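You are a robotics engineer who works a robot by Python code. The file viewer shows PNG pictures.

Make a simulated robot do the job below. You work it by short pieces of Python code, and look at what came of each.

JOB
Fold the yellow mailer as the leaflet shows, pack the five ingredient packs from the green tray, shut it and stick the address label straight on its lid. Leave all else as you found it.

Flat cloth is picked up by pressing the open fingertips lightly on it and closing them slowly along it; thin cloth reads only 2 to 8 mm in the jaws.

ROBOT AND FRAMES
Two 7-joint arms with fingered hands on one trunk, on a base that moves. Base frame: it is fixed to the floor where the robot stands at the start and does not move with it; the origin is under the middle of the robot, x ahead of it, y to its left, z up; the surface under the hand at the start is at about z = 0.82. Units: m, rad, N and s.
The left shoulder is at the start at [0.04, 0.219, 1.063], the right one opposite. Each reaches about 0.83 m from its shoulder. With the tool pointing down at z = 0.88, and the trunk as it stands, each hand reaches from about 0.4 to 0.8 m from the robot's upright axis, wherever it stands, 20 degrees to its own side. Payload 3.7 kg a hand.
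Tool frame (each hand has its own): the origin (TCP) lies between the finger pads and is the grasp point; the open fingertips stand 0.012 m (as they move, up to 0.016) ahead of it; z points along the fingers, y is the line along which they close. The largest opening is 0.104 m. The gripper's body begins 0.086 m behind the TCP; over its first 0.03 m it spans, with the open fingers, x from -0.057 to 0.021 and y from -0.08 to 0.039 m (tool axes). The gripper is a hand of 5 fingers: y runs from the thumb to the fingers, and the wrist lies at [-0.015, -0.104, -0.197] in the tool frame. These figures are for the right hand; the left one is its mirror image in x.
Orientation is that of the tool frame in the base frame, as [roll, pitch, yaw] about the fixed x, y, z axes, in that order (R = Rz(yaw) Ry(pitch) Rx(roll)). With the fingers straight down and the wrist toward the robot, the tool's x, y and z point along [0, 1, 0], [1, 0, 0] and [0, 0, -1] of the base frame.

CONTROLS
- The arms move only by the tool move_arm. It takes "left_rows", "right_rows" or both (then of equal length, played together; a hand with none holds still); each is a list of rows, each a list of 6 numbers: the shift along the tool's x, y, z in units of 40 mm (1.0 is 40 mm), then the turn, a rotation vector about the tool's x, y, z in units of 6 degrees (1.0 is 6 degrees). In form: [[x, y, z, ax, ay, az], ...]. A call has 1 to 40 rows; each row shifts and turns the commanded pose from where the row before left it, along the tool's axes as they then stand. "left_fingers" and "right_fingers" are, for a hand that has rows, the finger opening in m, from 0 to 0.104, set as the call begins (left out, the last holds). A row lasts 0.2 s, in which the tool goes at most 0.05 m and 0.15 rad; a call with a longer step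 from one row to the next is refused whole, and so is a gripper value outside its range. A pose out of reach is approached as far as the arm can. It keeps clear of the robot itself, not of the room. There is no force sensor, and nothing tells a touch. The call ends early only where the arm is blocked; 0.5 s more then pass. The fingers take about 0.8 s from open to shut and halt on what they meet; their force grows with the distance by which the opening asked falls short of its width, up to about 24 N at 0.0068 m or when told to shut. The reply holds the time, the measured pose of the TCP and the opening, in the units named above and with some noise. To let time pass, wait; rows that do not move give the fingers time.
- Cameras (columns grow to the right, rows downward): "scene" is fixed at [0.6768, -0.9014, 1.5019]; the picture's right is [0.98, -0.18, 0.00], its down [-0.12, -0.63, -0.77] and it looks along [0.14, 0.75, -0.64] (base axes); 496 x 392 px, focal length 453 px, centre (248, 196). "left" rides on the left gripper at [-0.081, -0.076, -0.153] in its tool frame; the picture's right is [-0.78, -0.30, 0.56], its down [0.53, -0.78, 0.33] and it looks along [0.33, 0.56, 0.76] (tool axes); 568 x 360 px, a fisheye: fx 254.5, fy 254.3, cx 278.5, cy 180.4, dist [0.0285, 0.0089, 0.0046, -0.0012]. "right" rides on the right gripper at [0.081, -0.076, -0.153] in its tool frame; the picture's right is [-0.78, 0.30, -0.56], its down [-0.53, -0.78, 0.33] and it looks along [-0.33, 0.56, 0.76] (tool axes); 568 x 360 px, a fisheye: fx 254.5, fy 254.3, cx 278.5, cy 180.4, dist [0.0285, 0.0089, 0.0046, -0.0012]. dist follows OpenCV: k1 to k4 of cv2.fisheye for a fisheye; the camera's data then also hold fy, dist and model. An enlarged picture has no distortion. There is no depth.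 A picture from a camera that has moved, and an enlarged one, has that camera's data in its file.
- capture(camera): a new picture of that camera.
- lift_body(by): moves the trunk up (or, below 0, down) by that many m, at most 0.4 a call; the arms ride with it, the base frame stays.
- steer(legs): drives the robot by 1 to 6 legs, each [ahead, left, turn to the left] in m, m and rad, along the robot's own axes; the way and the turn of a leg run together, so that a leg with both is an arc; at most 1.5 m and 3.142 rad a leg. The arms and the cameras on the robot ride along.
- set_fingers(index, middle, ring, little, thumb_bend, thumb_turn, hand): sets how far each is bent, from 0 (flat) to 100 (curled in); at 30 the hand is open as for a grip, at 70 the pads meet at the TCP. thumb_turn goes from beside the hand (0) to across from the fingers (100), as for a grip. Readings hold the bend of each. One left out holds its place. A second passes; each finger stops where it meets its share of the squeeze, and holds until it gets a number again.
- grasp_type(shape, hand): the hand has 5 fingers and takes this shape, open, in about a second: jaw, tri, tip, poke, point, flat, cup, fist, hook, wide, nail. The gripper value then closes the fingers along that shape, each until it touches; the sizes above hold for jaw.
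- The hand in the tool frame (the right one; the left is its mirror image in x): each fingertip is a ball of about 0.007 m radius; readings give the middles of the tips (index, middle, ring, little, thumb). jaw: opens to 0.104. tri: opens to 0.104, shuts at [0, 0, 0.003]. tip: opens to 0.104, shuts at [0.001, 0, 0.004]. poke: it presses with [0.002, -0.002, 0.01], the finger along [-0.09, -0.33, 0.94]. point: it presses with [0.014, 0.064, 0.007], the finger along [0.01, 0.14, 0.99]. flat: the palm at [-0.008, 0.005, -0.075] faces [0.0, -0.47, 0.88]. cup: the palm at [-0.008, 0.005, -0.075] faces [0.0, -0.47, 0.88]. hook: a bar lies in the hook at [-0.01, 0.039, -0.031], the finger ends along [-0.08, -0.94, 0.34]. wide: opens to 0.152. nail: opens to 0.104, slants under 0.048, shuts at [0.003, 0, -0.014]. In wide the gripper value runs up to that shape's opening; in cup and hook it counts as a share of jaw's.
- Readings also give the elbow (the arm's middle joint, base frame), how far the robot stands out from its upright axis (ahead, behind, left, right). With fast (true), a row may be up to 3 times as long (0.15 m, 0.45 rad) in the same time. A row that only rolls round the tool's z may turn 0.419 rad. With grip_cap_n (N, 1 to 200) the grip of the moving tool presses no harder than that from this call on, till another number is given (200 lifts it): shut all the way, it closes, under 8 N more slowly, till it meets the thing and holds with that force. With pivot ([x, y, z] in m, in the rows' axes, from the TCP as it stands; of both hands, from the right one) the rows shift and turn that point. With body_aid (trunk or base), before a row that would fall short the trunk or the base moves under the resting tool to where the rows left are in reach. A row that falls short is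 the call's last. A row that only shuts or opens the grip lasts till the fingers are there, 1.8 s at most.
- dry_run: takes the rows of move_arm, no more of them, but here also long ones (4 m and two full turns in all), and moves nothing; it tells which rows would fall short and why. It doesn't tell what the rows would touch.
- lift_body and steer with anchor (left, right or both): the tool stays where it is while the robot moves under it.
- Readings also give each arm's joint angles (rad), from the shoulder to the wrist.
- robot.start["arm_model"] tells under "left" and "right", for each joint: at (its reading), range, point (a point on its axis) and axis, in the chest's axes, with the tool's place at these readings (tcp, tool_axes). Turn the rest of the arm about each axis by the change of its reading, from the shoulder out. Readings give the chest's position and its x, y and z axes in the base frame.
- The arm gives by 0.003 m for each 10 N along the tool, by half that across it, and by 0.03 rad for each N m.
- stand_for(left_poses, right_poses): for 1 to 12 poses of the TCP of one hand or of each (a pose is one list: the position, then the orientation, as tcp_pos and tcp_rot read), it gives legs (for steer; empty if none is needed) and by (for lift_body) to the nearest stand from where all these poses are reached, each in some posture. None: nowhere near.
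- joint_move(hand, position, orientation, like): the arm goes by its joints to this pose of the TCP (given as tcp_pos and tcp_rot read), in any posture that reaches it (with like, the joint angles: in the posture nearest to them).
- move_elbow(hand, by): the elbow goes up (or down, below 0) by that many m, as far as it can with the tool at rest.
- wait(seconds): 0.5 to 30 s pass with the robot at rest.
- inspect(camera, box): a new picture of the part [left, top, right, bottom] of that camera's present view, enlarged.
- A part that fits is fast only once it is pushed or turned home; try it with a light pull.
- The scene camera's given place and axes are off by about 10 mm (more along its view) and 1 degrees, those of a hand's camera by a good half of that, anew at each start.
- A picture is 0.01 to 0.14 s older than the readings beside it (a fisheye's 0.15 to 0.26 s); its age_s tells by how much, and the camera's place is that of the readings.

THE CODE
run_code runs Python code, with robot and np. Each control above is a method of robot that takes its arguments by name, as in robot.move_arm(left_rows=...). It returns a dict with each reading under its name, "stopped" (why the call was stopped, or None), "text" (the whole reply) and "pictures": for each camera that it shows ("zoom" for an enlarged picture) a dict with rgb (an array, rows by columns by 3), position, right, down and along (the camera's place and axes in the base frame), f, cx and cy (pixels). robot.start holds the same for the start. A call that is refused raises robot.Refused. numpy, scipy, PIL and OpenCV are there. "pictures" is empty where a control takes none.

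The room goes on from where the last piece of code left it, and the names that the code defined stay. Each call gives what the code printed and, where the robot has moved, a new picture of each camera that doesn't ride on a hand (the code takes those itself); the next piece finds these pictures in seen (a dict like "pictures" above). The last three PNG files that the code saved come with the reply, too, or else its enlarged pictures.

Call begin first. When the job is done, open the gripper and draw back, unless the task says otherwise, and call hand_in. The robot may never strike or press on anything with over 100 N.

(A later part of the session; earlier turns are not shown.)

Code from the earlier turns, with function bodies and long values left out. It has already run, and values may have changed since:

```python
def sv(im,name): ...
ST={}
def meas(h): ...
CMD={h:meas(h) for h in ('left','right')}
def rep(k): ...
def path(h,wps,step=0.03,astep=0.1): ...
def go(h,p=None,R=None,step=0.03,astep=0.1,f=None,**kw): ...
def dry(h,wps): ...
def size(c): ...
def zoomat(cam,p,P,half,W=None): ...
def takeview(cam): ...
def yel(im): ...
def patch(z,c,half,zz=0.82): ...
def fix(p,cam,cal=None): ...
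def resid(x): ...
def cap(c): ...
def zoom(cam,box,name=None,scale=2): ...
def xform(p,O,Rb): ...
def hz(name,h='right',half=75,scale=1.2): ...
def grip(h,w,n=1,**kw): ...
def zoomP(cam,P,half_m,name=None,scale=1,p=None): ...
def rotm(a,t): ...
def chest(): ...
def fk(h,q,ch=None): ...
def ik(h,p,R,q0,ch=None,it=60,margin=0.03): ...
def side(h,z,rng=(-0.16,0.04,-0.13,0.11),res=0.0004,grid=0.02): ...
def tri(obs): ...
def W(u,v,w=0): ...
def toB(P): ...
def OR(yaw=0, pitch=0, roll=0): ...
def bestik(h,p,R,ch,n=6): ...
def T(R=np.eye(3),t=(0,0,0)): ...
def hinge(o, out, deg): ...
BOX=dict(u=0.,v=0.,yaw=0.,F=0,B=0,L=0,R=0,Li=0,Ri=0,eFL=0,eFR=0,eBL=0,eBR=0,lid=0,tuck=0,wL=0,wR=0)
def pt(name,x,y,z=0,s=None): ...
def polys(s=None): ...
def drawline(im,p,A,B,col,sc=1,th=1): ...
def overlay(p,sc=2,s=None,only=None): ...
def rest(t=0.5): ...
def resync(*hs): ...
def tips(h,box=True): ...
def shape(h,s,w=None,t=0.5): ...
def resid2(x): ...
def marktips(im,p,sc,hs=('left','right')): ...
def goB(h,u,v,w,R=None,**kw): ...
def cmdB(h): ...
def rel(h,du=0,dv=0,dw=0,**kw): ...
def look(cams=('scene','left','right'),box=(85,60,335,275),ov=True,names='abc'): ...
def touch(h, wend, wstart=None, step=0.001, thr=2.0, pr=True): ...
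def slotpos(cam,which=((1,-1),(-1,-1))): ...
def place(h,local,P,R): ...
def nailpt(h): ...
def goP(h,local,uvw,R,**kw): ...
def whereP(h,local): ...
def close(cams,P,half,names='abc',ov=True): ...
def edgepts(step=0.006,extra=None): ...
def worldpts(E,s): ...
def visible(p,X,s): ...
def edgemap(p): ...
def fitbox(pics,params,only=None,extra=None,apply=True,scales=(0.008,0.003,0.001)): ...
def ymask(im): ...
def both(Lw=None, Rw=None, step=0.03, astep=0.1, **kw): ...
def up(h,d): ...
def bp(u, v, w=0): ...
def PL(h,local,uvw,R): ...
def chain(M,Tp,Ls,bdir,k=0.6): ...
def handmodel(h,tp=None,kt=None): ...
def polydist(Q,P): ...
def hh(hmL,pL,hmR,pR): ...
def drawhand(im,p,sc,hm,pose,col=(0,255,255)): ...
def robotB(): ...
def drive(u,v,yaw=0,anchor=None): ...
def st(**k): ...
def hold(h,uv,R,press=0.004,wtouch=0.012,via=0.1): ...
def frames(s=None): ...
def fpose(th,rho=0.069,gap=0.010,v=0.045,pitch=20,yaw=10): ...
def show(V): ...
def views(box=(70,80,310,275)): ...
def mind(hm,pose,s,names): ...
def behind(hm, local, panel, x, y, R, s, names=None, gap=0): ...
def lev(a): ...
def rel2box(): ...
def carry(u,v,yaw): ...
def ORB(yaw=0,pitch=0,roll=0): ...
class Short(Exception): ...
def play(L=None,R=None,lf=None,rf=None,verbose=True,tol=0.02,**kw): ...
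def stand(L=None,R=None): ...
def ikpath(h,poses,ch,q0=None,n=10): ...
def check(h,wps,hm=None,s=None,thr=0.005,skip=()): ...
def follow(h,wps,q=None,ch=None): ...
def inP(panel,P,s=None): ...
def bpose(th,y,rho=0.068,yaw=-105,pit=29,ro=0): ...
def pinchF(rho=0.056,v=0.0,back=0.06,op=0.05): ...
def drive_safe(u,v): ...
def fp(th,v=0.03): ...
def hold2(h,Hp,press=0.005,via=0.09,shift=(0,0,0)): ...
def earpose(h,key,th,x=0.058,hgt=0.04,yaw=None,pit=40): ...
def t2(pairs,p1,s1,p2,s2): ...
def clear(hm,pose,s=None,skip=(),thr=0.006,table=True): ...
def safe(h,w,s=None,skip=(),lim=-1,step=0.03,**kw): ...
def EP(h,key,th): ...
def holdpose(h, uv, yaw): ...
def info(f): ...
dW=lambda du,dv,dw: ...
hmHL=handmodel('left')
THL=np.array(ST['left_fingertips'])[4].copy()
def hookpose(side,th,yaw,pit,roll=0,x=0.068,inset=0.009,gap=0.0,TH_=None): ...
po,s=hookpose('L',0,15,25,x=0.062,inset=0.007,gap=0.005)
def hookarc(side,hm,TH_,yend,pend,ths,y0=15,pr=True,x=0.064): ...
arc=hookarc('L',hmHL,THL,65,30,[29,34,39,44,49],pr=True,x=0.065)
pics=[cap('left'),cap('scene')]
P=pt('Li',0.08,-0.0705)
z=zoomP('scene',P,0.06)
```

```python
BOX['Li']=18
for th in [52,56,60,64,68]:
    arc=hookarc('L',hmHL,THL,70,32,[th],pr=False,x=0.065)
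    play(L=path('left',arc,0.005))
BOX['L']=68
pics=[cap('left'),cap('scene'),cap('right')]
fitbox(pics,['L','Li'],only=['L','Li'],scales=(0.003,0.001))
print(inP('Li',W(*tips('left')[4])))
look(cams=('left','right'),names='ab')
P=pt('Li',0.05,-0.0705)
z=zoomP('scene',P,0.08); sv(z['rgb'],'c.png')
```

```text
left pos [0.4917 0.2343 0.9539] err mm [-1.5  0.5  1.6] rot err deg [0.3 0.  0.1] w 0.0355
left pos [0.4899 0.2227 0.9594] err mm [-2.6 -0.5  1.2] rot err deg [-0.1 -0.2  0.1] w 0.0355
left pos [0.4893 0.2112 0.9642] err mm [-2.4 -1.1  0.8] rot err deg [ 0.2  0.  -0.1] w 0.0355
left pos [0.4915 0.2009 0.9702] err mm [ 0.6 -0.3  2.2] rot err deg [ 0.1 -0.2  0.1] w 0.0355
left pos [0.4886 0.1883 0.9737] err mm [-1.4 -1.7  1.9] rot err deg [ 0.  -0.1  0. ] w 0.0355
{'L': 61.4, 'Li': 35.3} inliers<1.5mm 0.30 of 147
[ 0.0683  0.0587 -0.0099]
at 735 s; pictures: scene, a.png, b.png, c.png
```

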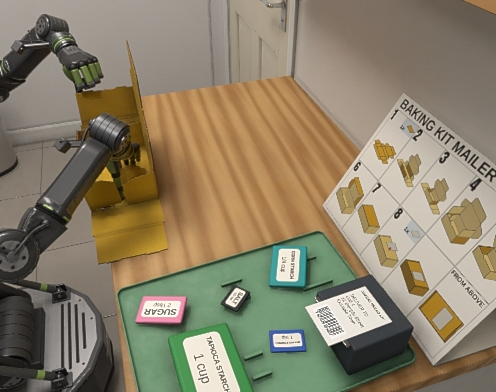

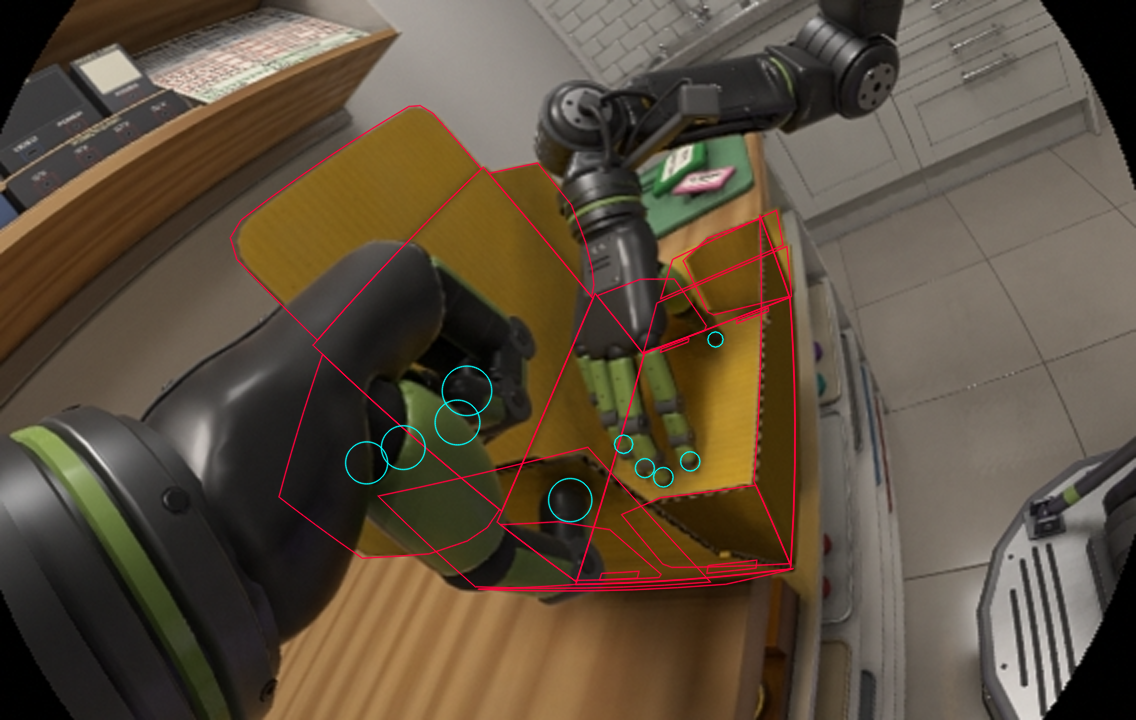

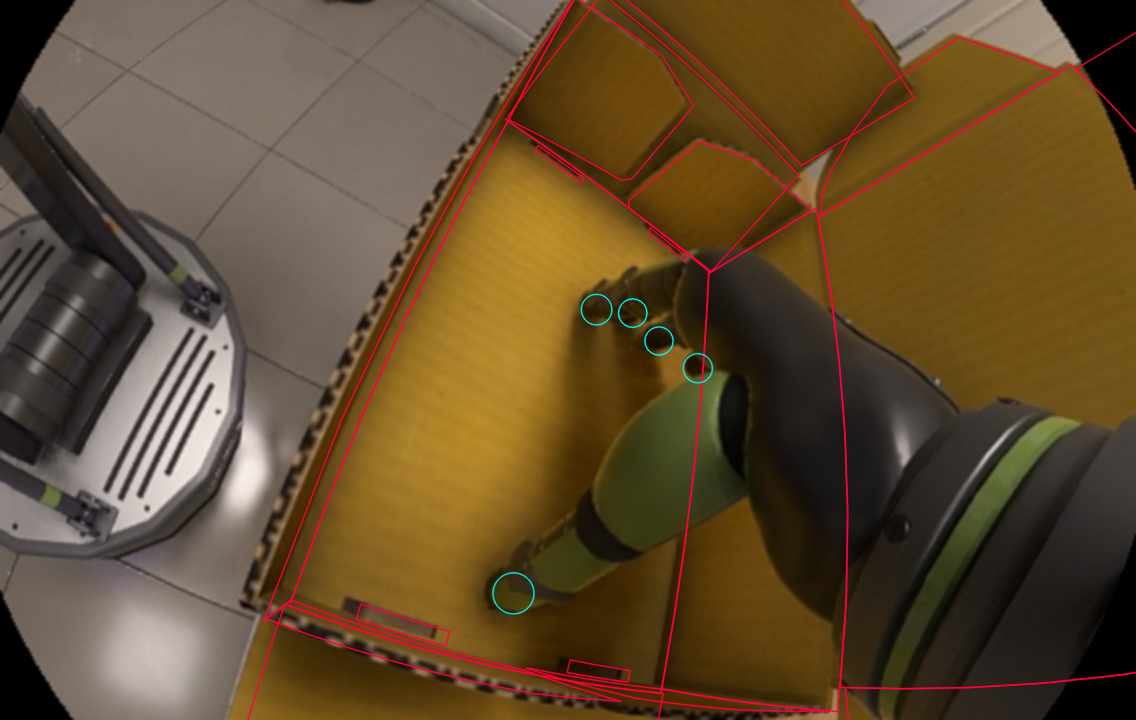

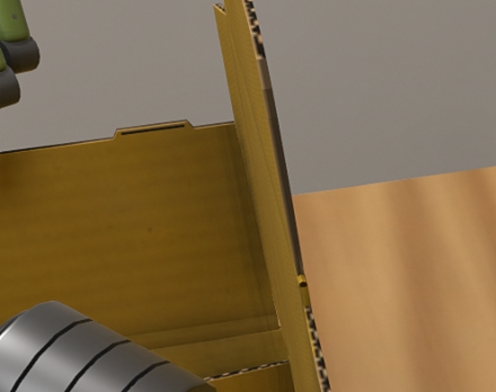

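```python
hmR=handmodel('right')
def hook2(side,L,Li,yaw,pit,x=0.068,TH_=None):
    sg=1 if side=='L' else -1
    s=st(**{side:L,side+'i':Li})
    P=pt(side+'i',x,sg*0.058,-0.009,s)
    return place('left' if sg>0 else 'right',THL if TH_ is None else TH_,P,ORB(-sg*yaw,pit,0)),s
seq=[(66,37,70,32),(72,40,70,32),(78,43,70,30),(84,47,70,28),(88,53,70,25),(89,60,70,20),(89,68,70,15),(89,76,70,10)]
ws=[]
for a in seq:
    po,s=hook2('L',*a); ws.append(po)
    print(a,clear(hmHL,po,s,thr=0.004),hh(hmHL,po,hmR,meas('right')),clear(hmR,meas('right'),s,thr=0.01,skip=('base',),table=False))
print(dry('left',ws)[:200])
```

```text
(66, 37, 70, 32) {'thumb3-Li': -1.0} (139, 'middle1', 'palm') {}
(72, 40, 70, 32) {'thumb3-Li': -1.0} (126, 'middle1', 'palm') {}
(78, 43, 70, 30) {'thumb3-Li': -1.0} (111, 'middle1', 'palm') {}
(84, 47, 70, 28) {'thumb3-Li': -1.0} (95, 'middle1', 'palm') {}
(88, 53, 70, 25) {'thumb3-Li': -1.0} (78, 'middle1', 'palm') {}
(89, 60, 70, 20) {'thumb3-Li': -1.0} (62, 'middle1', 'palm') {}
(89, 68, 70, 15) {'thumb3-Li': -1.0} (47, 'middle1', 'palm') {}
(89, 76, 70, 10) {'thumb3-Li': -1.0} (32, 'middle1', 'palm') {}
every row is in reach
left fingertips at the last pose, as now bent (base frame): [[0.486, 0.091, 0.985], [0.5, 0.094, 0.974], [0.512, 0.106, 0.983], [0.522, 0.113, 0.988], [0.482, 0.109, 0.937]]
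at 735 s; pictures: scene
```

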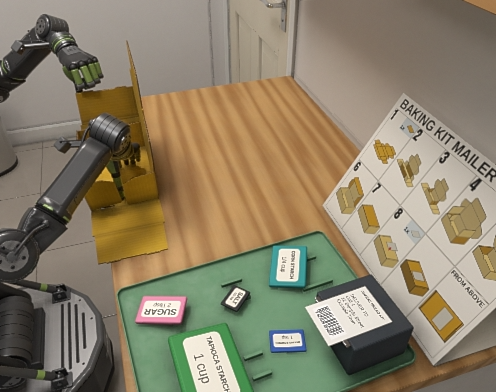

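```python
play(L=path('left',ws[:5],0.006))
BOX.update(L=86,Li=57)
pics=[cap('left'),cap('scene'),cap('right')]
fitbox(pics,['L','Li'],only=['L','Li'],scales=(0.003,0.001))
print(inP('Li',W(*tips('left')[4])))
look(box=(40,30,290,250))
```

```text
left pos [0.4969 0.0949 0.9633] err mm [-0.7 -2.3  2.9] rot err deg [-0.2 -0.2 -0.3] w 0.0358
{'L': 90.9, 'Li': 48.4} inliers<1.5mm 0.26 of 178
[ 0.0685  0.0587 -0.0098]
at 740 s; pictures: scene, a.png, b.png, c.png
```

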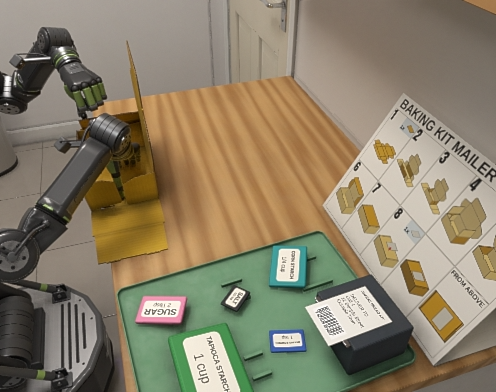

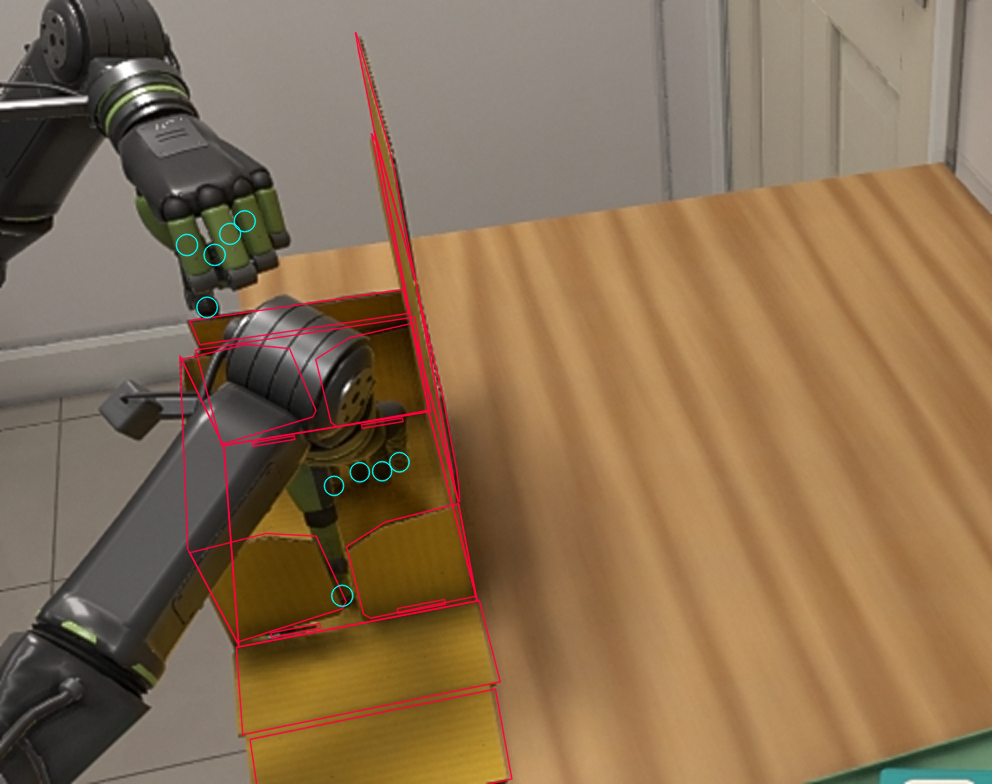

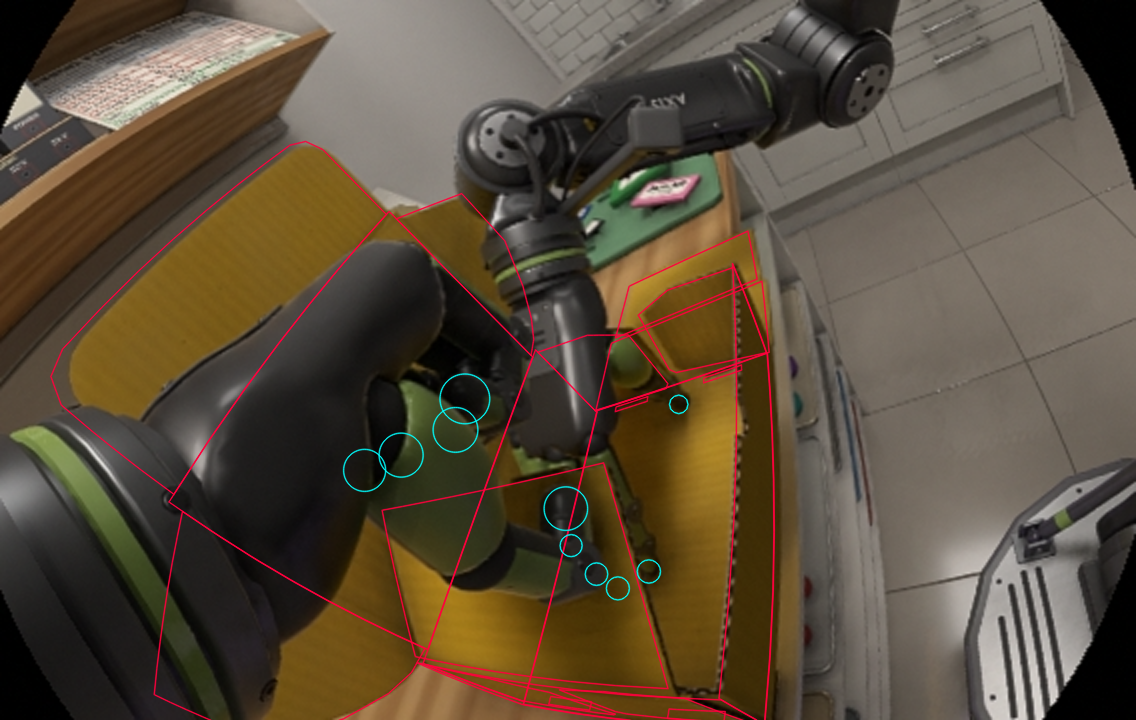

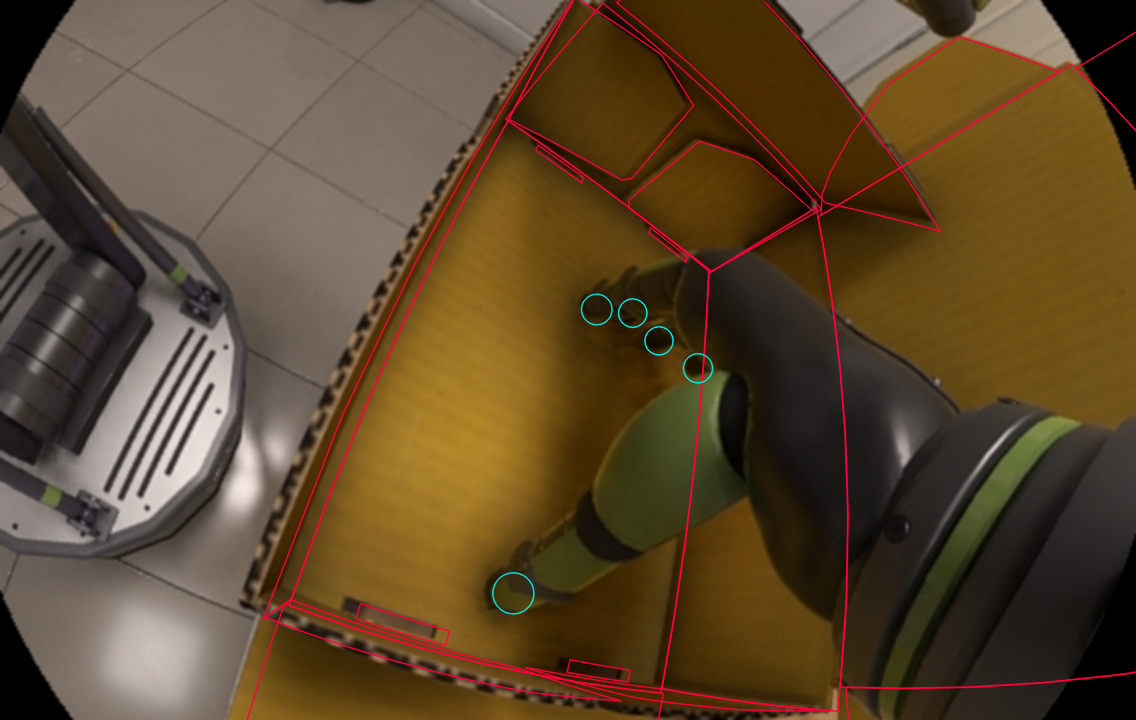

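```python
more=[hook2('L',89,82,70,10)[0]]
play(L=path('left',ws[5:]+more,0.006))
rest(1.0)
back=[hook2('L',*a)[0] for a in [(86,70,70,15),(80,60,70,22),(72,52,70,28),(64,44,70,32),(56,36,70,32),(48,28,70,32),(42,20,70,32)]]
play(L=path('left',back,0.01))
rel('left',dv=0.035,dw=0.02)
BOX.update(L=58,Li=40)
pics=[cap('left'),cap('scene'),cap('right')]
fitbox(pics,['L','Li'],only=['L','Li'],scales=(0.01,0.003,0.001))
look(box=(40,30,290,250))
```

```text
left pos [0.4982 0.076  0.9222] err mm [-1.  -1.3  1.9] rot err deg [ 0.2  0.  -0.1] w 0.0354
left pos [0.4798 0.2476 0.9439] err mm [-2.  -0.8  1.5] rot err deg [-0.1 -0.   0.2] w 0.0354
left pos [0.4768 0.2816 0.9645] err mm [-1.1 -1.6  2.1] rot err deg [-0.  -0.1  0.1] w 0.0354
{'L': 65.1, 'Li': 48.3} inliers<1.5mm 0.27 of 154
at 749 s; pictures: scene, a.png, b.png, c.png
```

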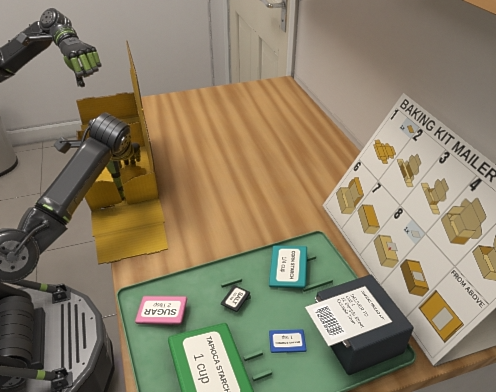

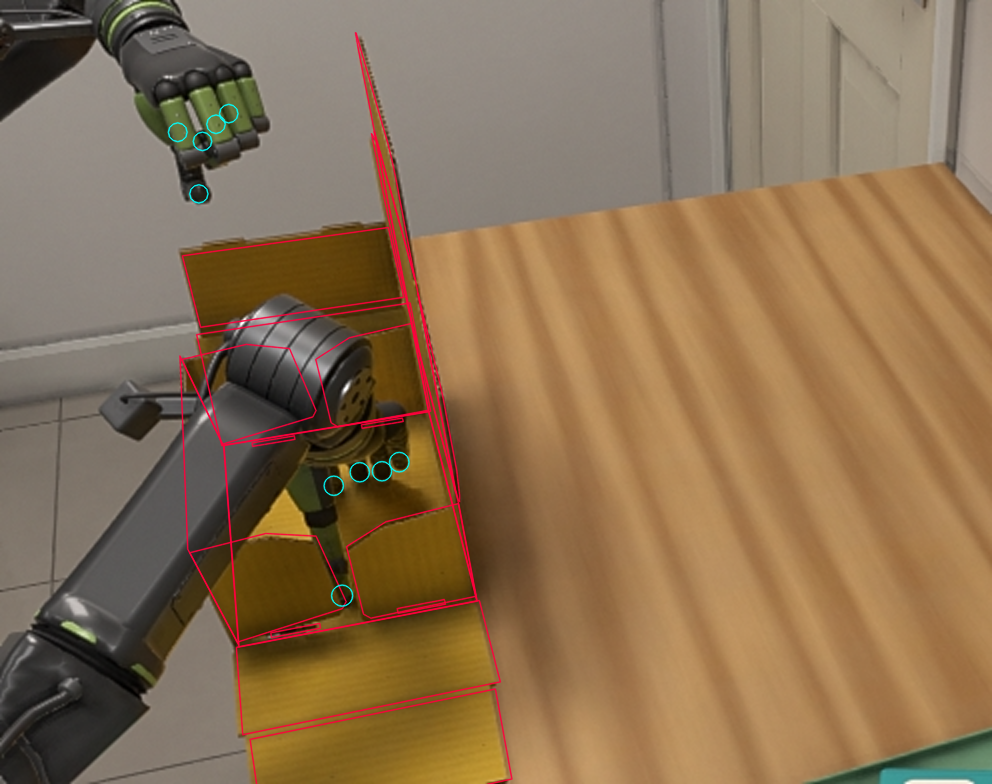

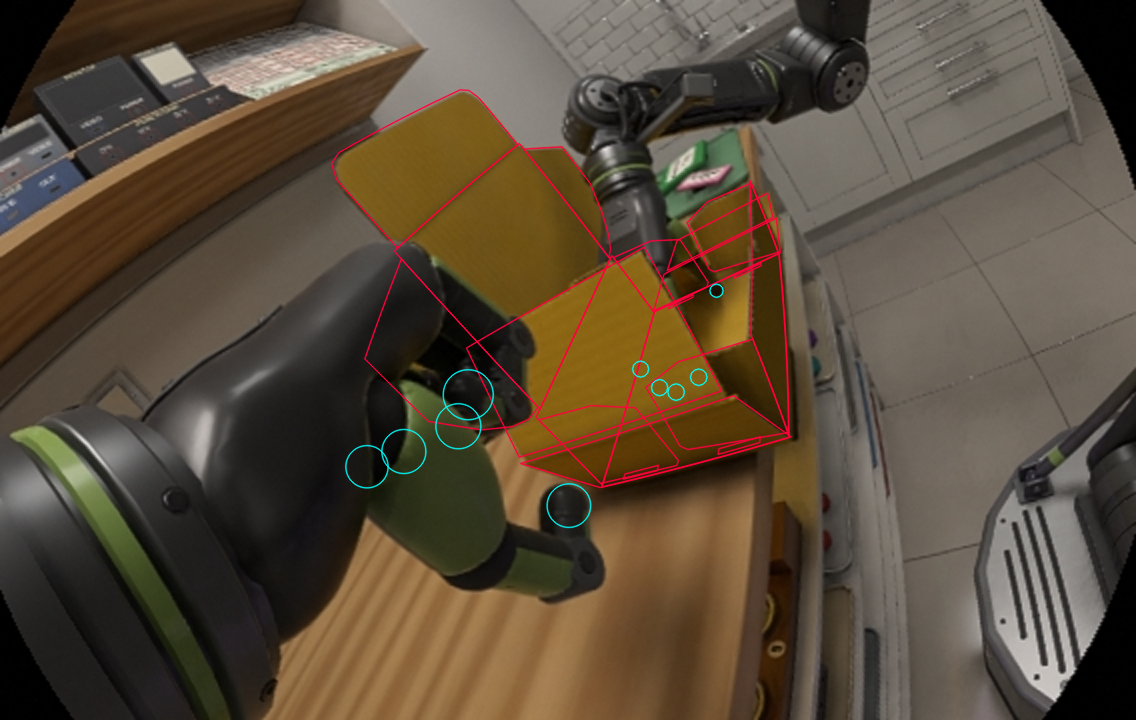

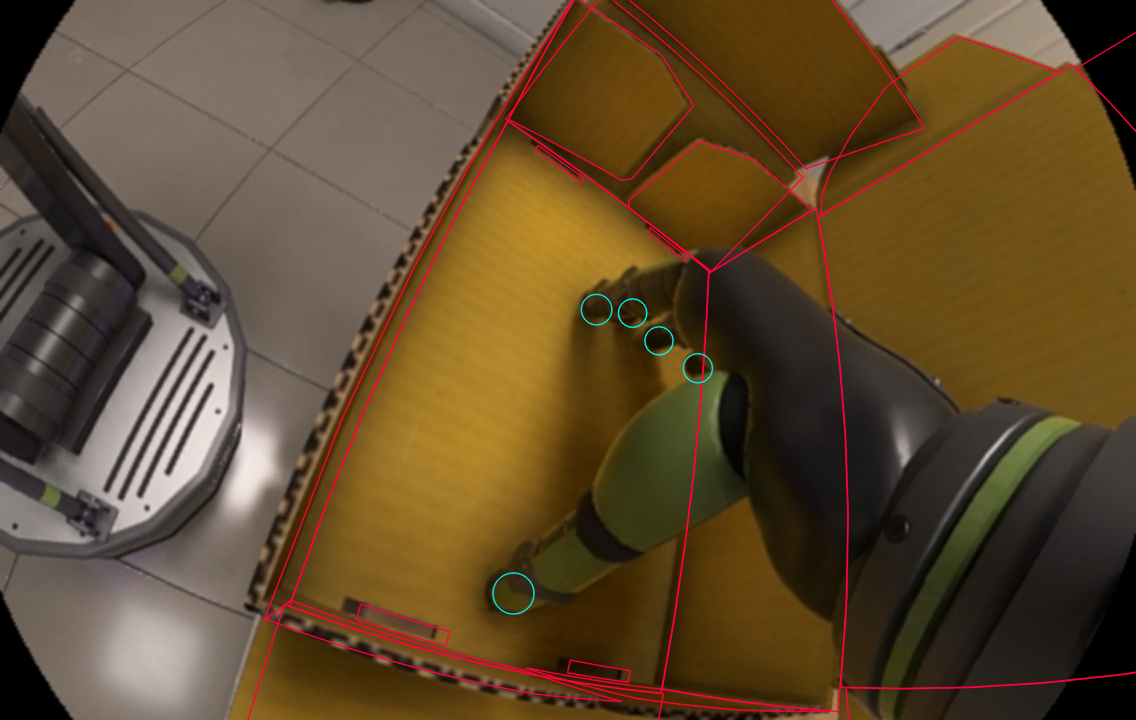

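```python
rel('left',dv=0.06,dw=0.03)
shape('left','jaw',0.104,1.0)
JT={}
for w_ in [0.104,0.085,0.065,0.045,0.025,0.008]:
    grip('left',w_,2); rest(0.5)
    JT[w_]=np.array(ST['left_fingertips']); print(w_,ST['left_grip_width'],JT[w_][[0,1,2,3,4]].round(4).tolist())
grip('left',0.104,2); rest(0.5)
```

```text
left pos [0.4708 0.3433 0.9939] err mm [-0.5  0.5  1.5] rot err deg [-0.2 -0.2  0.1] w 0.0354
0.104 0.1011 [[-0.0057, 0.0589, 0.0023], [0.0103, 0.0592, 0.0044], [0.0264, 0.0587, -0.0002], [0.0418, 0.0533, -0.0186], [0.0001, -0.0592, 0.0027]]
0.085 0.0841 [[-0.0058, 0.0491, 0.0037], [0.0101, 0.05, 0.0036], [0.0262, 0.0509, -0.0004], [0.042, 0.048, -0.0144], [0.0007, -0.0514, 0.0027]]
0.065 0.065 [[-0.0058, 0.0405, 0.0046], [0.0106, 0.0387, 0.0032], [0.0264, 0.0399, -0.0004], [0.042, 0.0428, -0.0122], [-0.0002, -0.0403, 0.0029]]
0.045 0.0447 [[-0.0061, 0.0299, 0.0039], [0.0117, 0.029, 0.0035], [0.0271, 0.0302, 0.001], [0.0425, 0.0333, -0.0121], [0.0002, -0.0306, 0.0034]]
0.025 0.0232 [[-0.0058, 0.0201, 0.0038], [0.0102, 0.0201, 0.004], [0.0271, 0.02, 0.0011], [0.0419, 0.022, -0.0116], [-0.0001, -0.0203, 0.0031]]
0.008 0.0075 [[-0.006, 0.0113, 0.0039], [0.0108, 0.011, 0.0046], [0.0268, 0.0113, 0.0007], [0.0431, 0.014, -0.0117], [0.0002, -0.0117, 0.0032]]
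at 765 s; pictures: scene
```

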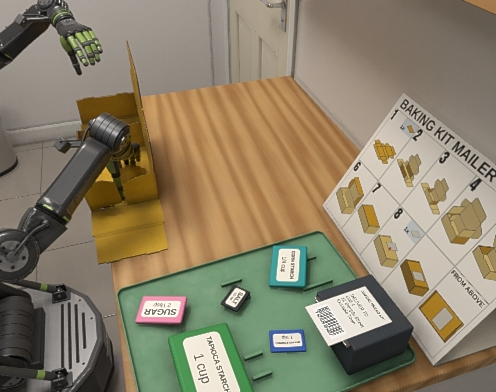

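```python
def jawtips(h,w):
    ks=sorted(JT); A=np.array([JT[k] for k in ks])
    T_=np.array([[np.interp(w,ks,A[:,i,j]) for j in range(3)] for i in range(5)])
    return T_ if h=='left' else T_*[-1,1,1]
def jawm(h,w): return handmodel(h,jawtips(h,w))
def boxl(P):  # base coords -> box coords
    M=frames()['base']; return M[:3,:3].T@(np.array(P)-M[:3,3])
def boxW(q):
    M=frames()['base']; return M[:3,:3]@np.array(q,float)+M[:3,3]
print(boxl(pt('L',0.05,0,0,st(L=90))))
def rollpose(side,phi,d=0.057,L=90,u=-0.005,gT=0.009,gF=0.009):
    sg=1 if side=='L' else -1; h='left' if sg>0 else 'right'
    s=st(**{side:L,side+'i':phi})
    T_=boxl(pt(side,0.0835-d,0,-gT,s)); F_=boxl(pt(side+'i',d,0,-gF,s))
    D=F_-T_; pit=np.degrees(np.arctan2(D[2],-sg*D[1])); w=np.linalg.norm(D)-0.0155
    m=(T_+F_)/2; m[0]=u
    return place(h,(0,0,0.0035),boxW(m),ORB(-sg*90,pit,0)),w,pit,s
def pushpose(side,L,phi,pit,d=0.057,u=-0.005):
    sg=1 if side=='L' else -1; h='left' if sg>0 else 'right'
    s=st(**{side:L,side+'i':phi})
    F_=boxl(pt(side+'i',d,0,-0.009,s)); F_[0]=u
    return place(h,(0,0.059,0.0035),boxW(F_),ORB(-sg*90,pit,0)),s
hmRn=jawm('right',0.04); Hn=place('right',(0,0,0.0035),boxW((-0.003,-0.055,0.007)),ORB(84,0,0))
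print('narrow hold',clear(hmRn,Hn,thr=0.008))
ws=[]
for a in [(55,40,55),(65,48,55),(75,53,55),(85,60,55),(89,68,55)]:
    po,s=pushpose('L',*a); ws.append(po); print(a,clear(jawm('left',0.104),po,s,thr=0.004))
for phi in range(70,181,10):
    po,w_,pit,s=rollpose('L',phi); ws.append(po); hm=jawm('left',w_)
    print(phi,round(w_,3),round(pit),clear(hm,po,s,thr=0.004),hh(hm,po,hmR,meas('right'))[0],hh(hm,po,hmRn,Hn)[0],clear(hmR,meas('right'),s,thr=0.008,skip=('base',),table=False),clear(hmRn,Hn,s,thr=0.008,skip=('base','eFR','eBR'),table=False))
print(dry('left',ws)[:300])
```

```text
[-0.    0.12  0.05]
narrow hold {'middle3-base': -0.1, 'ring3-base': 2.5, 'index3-base': -0.4, 'thumb3-base': -0.8, 'middle3-table': 1.9, 'ring3-table': 4.5, 'index3-table': 1.6, 'thumb3-table': 1.2}
(55, 40, 55) {'middle3-Li': -0.9, 'ring3-Li': 3.4, 'index3-Li': 1.1}
(65, 48, 55) {'middle3-Li': -0.9, 'ring3-Li': 3.7, 'index3-Li': 1.2}
(75, 53, 55) {'middle3-Li': -0.9, 'ring3-Li': 3.7, 'index3-Li': 1.2}
(85, 60, 55) {'middle3-Li': -0.8, 'ring3-Li': 3.4, 'index3-Li': 1.1}
(89, 68, 55) {'middle3-Li': -0.7, 'ring3-Li': 3.0, 'index3-Li': 1.0}
70 0.094 55 {'thumb3-eFL': 2.1, 'thumb3-L': -0.1, 'middle3-Li': -0.6, 'ring3-Li': 3.0, 'index3-Li': -0.2} 56 79 {} {}
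80 0.089 50 {'thumb3-eFL': 2.4, 'thumb3-L': 0.1, 'middle3-Li': -0.4, 'ring3-Li': 3.1, 'index3-Li': -0.6} 46 72 {} {}
90 0.083 45 {'thumb3-eFL': 2.5, 'thumb3-L': 0.3, 'middle3-Li': -0.3, 'ring3-Li': 3.2, 'index3-Li': -0.9} 37 65 {} {}
100 0.077 40 {'thumb3-eFL': 2.2, 'thumb3-L': 0.0, 'middle3-Li': -0.5, 'ring3-Li': 2.7, 'index3-Li': -0.8} 29 61 {} {}
110 0.07 35 {'thumb3-eFL': 1.8, 'thumb3-L': -0.4, 'middle3-Li': -0.9, 'ring3-Li': 2.2, 'index3-Li': -0.6} 23 57 {'middle1-Li': 3.1, 'middle2-Li': 3.8} {}
120 0.063 30 {'thumb3-eFL': 1.5, 'thumb3-L': -0.7, 'middle3-Li': -1.2, 'ring3-Li': 1.6, 'index3-Li': -0.4} 20 56 {'middle1-Li': 3.6, 'middle2-Li': 2.4} {}
130 0.054 25 {'thumb3-eFL': 1.5, 'thumb3-L': -0.7, 'middle3-Li': -1.2, 'ring3-Li': 1.2, 'index3-Li': -0.4} 19 55 {'middle2-Li': 5.4} {}
140 0.046 20 {'thumb3-eBL': 3.9, 'thumb3-eFL': 1.5, 'thumb3-L': -0.6, 'middle3-Li': -1.2, 'ring3-Li': 0.8, 'index3-Li': -0.5} 18 55 {} {}
150 0.037 15 {'thumb3-eBL': 3.9, 'thumb3-eFL': 1.4, 'thumb3-L': -0.7, 'middle3-Li': -0.8, 'ring3-Li': 0.5, 'index3-Li': -0.4} 21 58 {} {}
160 0.028 10 {'thumb3-eBL': 3.9, 'thumb3-eFL': 1.3, 'thumb3-L': -0.9, 'middle3-Li': -0.4, 'ring3-Li': 0.2, 'index3-Li': -0.2} 24 61 {} {}
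170 0.018 5 {'thumb3-eBL': 3.8, 'thumb3-eFL': 1.2, 'thumb3-L': -1.0, 'middle3-Li': -0.5, 'ring3-Li': -0.1, 'index3-Li': -0.3, 'little3-Li': 3.3} 25 63 {} {}
180 0.008 0 {'thumb3-eBL': 3.6, 'thumb3-eFL': 1.2, 'thumb2-L': 3.0, 'thumb3-L': -1.1, 'middle3-Li': -0.7, 'ring3-Li': -0.5, 'index3-Li': -0.4, 'little3-Li': 2.2} 30 67 {} {}
every row is in reach
left fingertips at the last pose, as now bent (base frame): [[0.529, 0.118, 0.851], [0.546, 0.12, 0.85], [0.562, 0.12, 0.854], [0.577, 0.125, 0.873], [0.523, 0.236, 0.852]]
at 765 s; pictures: scene
```

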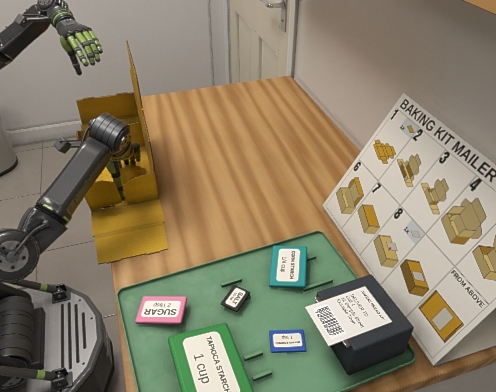

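```python
rel('right',dw=0.025)
shape('right','jaw',0.05,1.0)
Hn=place('right',(0,0,0.0035),boxW((-0.003,-0.052,0.0075)),ORB(84,0,0))
print(clear(handmodel('right'),Hn,thr=0.008))
hold2('right',Hn,press=0.009,via=0.02)
print(tips('right')); hmR=handmodel('right')
po,s=pushpose('L',50,36,55)
w=[(po[0]+dW(0,0.03,0.03),po[1]),po]
safe('left',w)
pics=[cap('left'),cap('scene'),cap('right')]
fitbox(pics,['u','v','yaw'],scales=(0.002,0.001),apply=False)
look(box=(40,30,290,250))
```

```text
right pos [0.548  0.0273 0.8436] err mm [ 0.7  1.1 -2.3] rot err deg [ 0.1 -0.1 -0. ] w 0.1103
{'middle3-base': -0.2, 'ring3-base': 3.8, 'index3-base': 0.1, 'thumb3-base': -0.2, 'middle3-table': 1.8, 'ring3-table': 5.8, 'index3-table': 2.1, 'thumb3-table': 1.8}
right pos [0.5497 0.0094 0.8339] err mm [0.5 0.2 9.1] rot err deg [ 0.5  0.1 -0.2] w 0.0509
[[-0.116   0.0165  0.0065]
 [-0.0985  0.0164  0.0072]
 [-0.0826  0.0145  0.0112]
 [-0.0671  0.0149  0.0238]
 [-0.118  -0.048   0.0085]]
left pos [0.5165 0.2837 0.9026] err mm [-2.1 -1.2  0.8] rot err deg [-0.1 -0.  -0. ] w 0.1039
{'u': -0.1079, 'v': 0.0345, 'yaw': -1.0} inliers<1.5mm 0.28 of 986
at 776 s; pictures: scene, a.png, b.png, c.png
```

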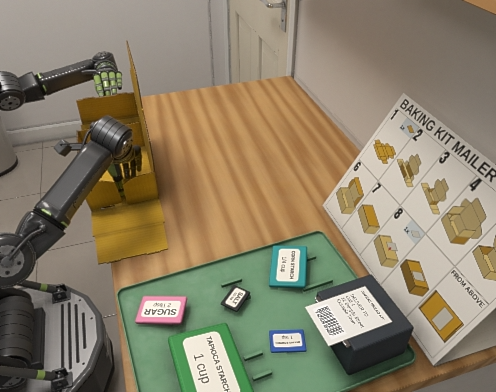

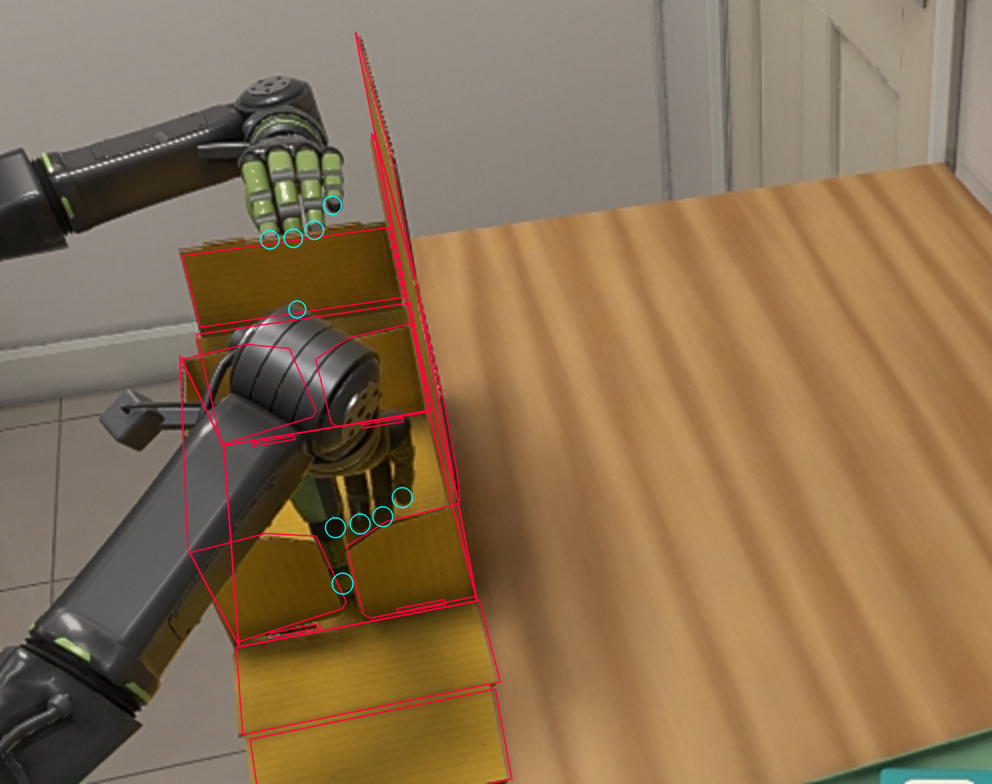

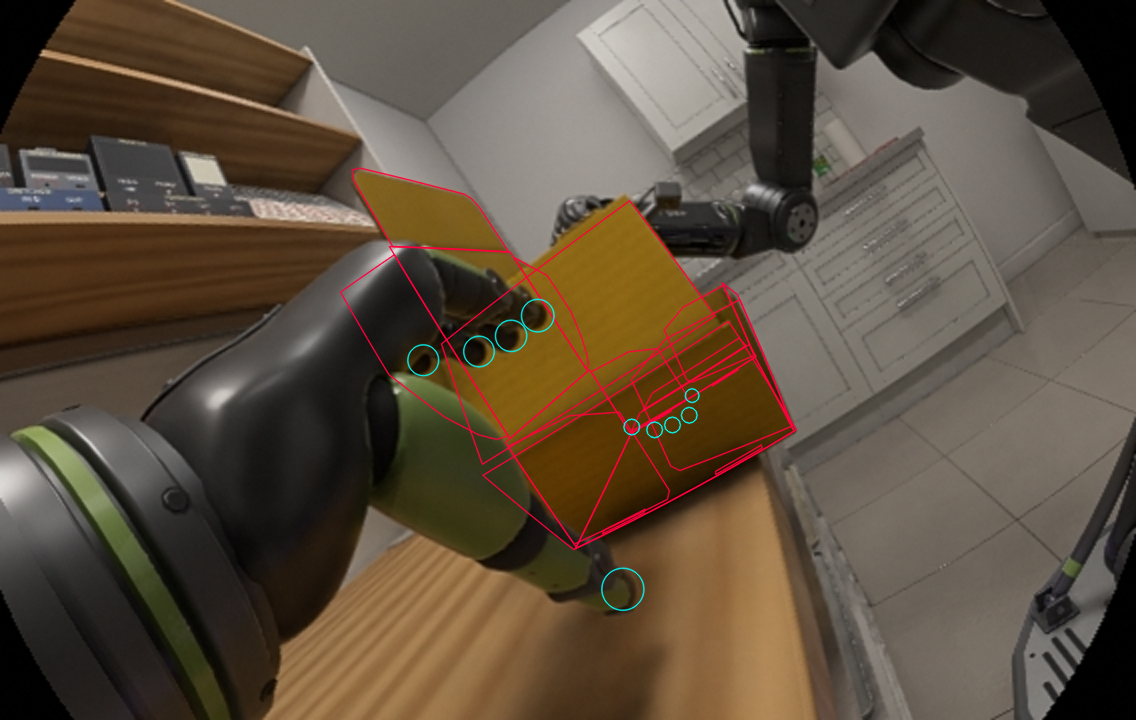

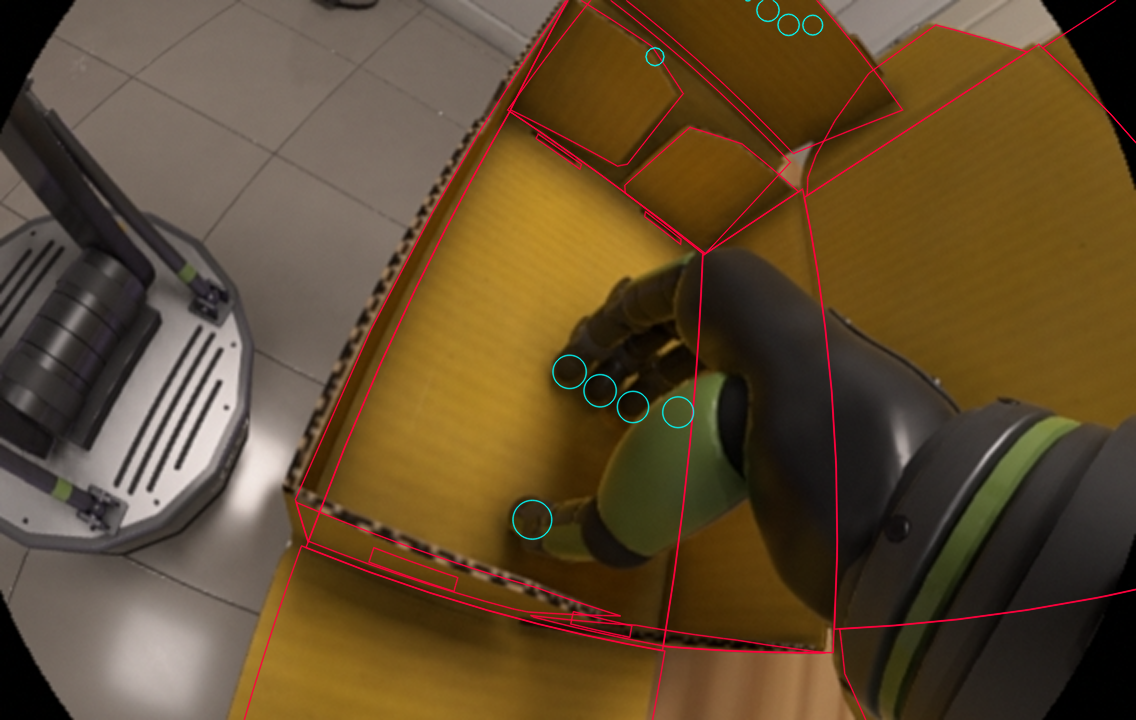

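```python
BOX.update(v=0.036,u=-0.1095,yaw=-0.6)
ws=[pushpose('L',*a)[0] for a in [(58,42,55),(65,48,55),(75,53,55),(85,60,55),(89,68,55)]]
play(L=path('left',ws,0.008))
def roll(side,phis,**k):
    h='left' if side=='L' else 'right'
    for phi in phis:
        po,w_,pit,s=rollpose(side,phi,**k)
        play(**{side:path(h,[po],0.008),h[0]+'f':max(w_,0)},verbose=False)
        p,R=meas(h); T_=np.array([boxl(p+R@t) for t in np.array(ST[h+'_fingertips'])])
        print(phi,'w %.4f/%.4f'%(w_,ST[h+'_grip_width']),'err',np.round((p-CMD[h][0])*1000,1),'thumb',T_[4].round(4),'mid',T_[1].round(4))
roll('L',[74,82,90,98,106,114,122])
BOX.update(L=90,Li=122)
look(box=(40,30,290,250))
```

```text
left pos [0.5305 0.1657 0.8956] err mm [-1.4  0.2  0.5] rot err deg [-0.1 -0.   0.2] w 0.1039
74 w 0.0919/0.0924 err [-2.7  0.5 -0.1] thumb [-0.0075  0.1298  0.027 ] mid [0.004  0.0645 0.1139]
82 w 0.0878/0.0887 err [-2.6  0.9  1. ] thumb [-0.0077  0.1295  0.0289] mid [0.0035 0.0616 0.1057]
90 w 0.0833/0.0857 err [-0.7  1.2  0.7] thumb [-0.0062  0.1281  0.0284] mid [0.0059 0.0594 0.0971]
98 w 0.0784/0.0832 err [-1.4 -0.6  2. ] thumb [-0.0068  0.1267  0.0288] mid [0.0038 0.0557 0.0907]
106 w 0.0730/0.0754 err [ 0.1 -0.3  2. ] thumb [-0.0042  0.127   0.0291] mid [0.0064 0.0559 0.0833]
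114 w 0.0672/0.0682 err [-1.2  1.5  0.5] thumb [-0.0063  0.1297  0.0286] mid [0.0051 0.0601 0.073 ]
122 w 0.0610/0.0621 err [-1.  -0.   0.9] thumb [-0.0064  0.1281  0.0293] mid [0.0047 0.0606 0.0652]
at 786 s; pictures: scene, a.png, b.png, c.png
```

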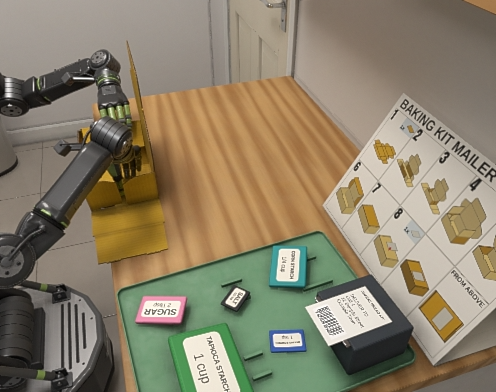

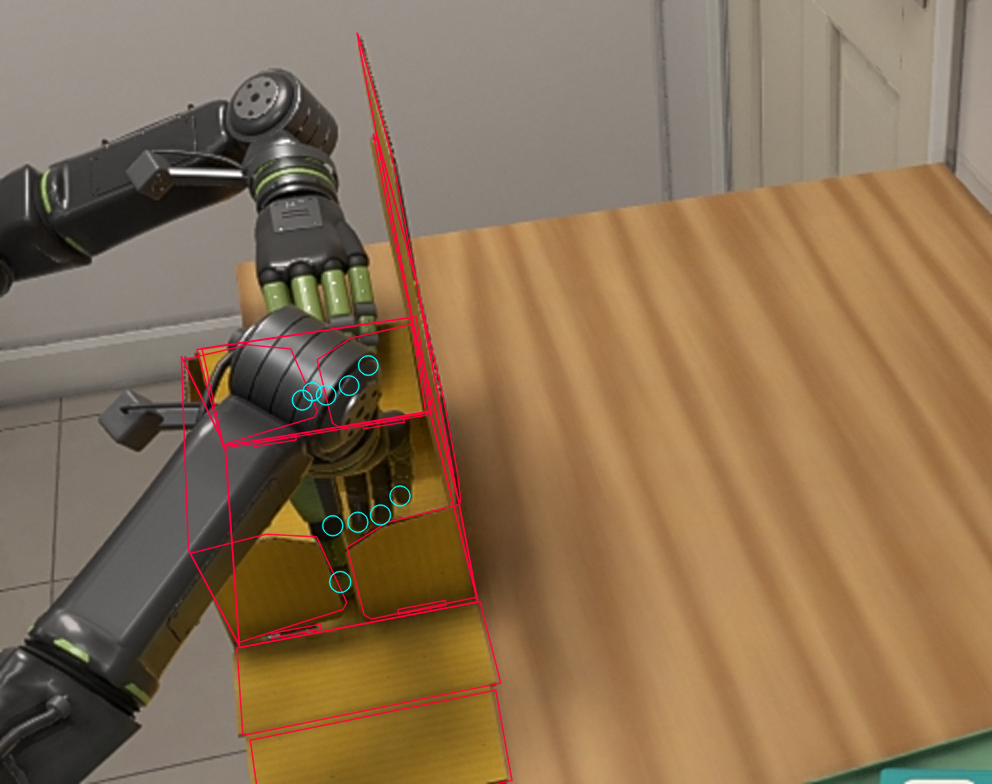

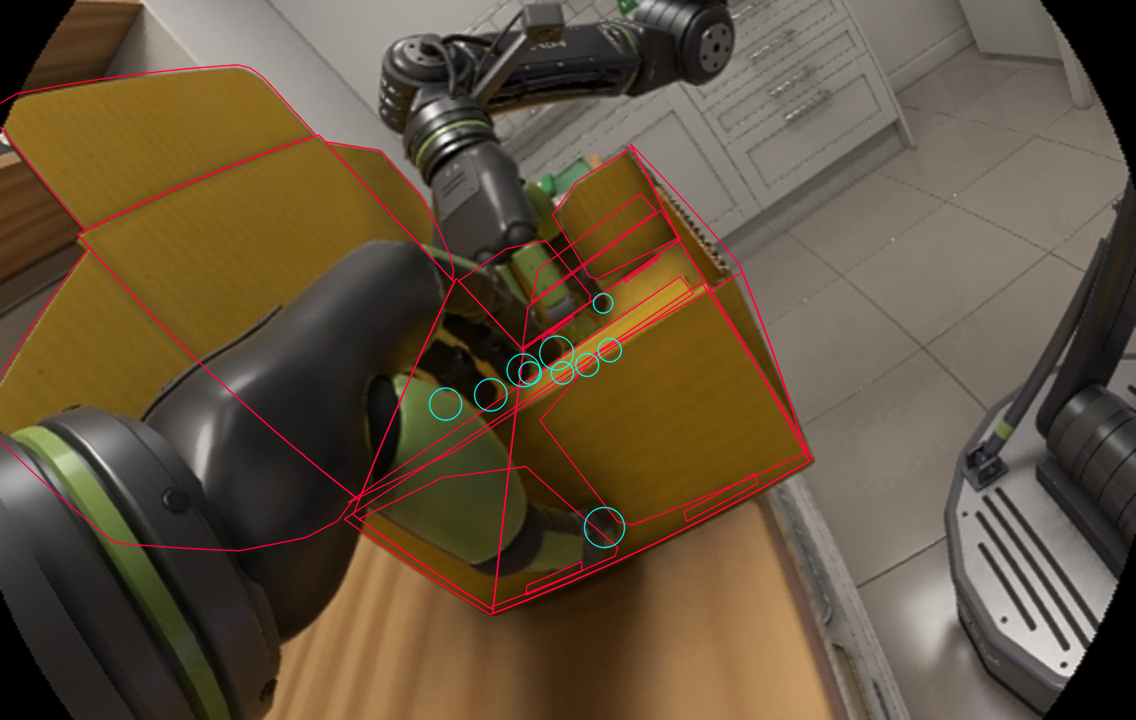

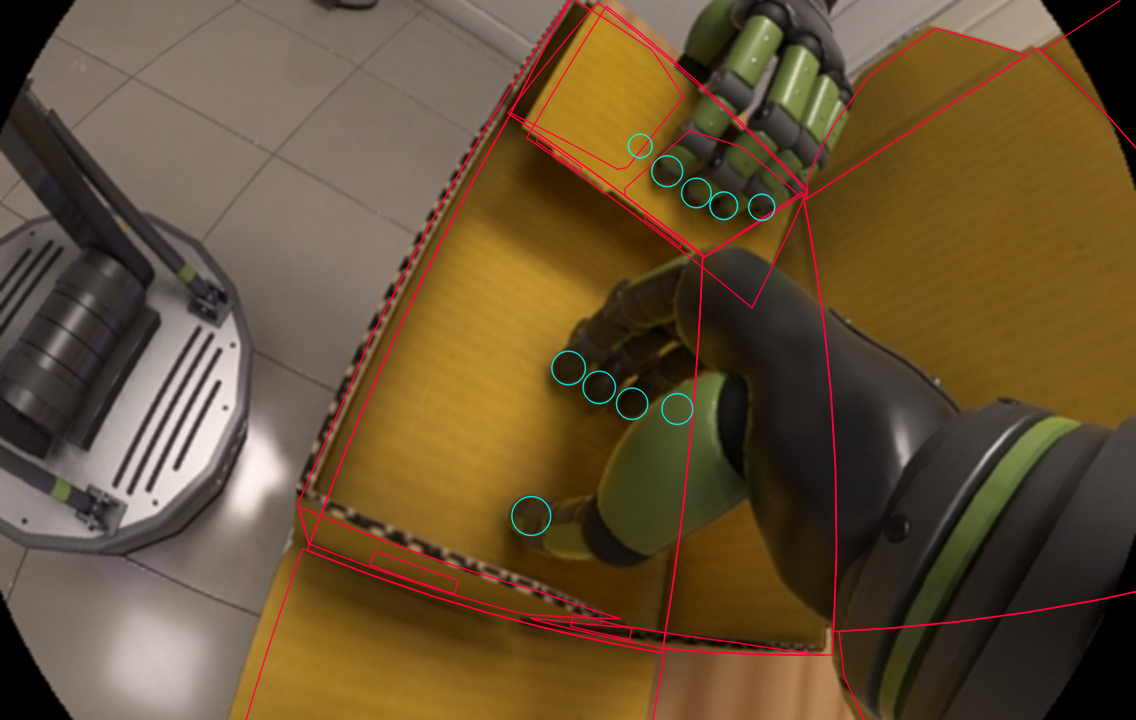

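```python
roll('L',[130,138,146,154,160,166],d=0.056)
BOX.update(L=90,Li=166,F=86)
close(['right'],boxW((0,0.11,0.02)),0.09,names='a',ov=False)
look(cams=('left','right'),names='bc')
```

```text
130 w 0.0536/0.0553 err [-1.3  0.5  1.3] thumb [-0.0068  0.1293  0.0291] mid [0.004  0.0643 0.0585]
138 w 0.0469/0.0495 err [-1.   0.4 -0.2] thumb [-0.0063  0.1282  0.0282] mid [0.0049 0.0698 0.0497]
146 w 0.0400/0.0445 err [-0.3 -0.8  0.5] thumb [-0.0053  0.1291  0.0279] mid [0.0064 0.0727 0.0449]
154 w 0.0327/0.0365 err [-0.7  0.9  0.8] thumb [-0.0067  0.1282  0.0308] mid [0.0052 0.0824 0.0393]
160 w 0.0272/0.0249 err [ 0.3  3.5 -0.5] thumb [-0.0039  0.1289  0.0296] mid [0.0063 0.0928 0.0345]
166 w 0.0215/0.0257 err [-1.5  0.9  0.9] thumb [-0.0075  0.1276  0.03  ] mid [0.0043 0.093  0.0335]
at 790 s; pictures: scene, a.png, b.png, c.png
```

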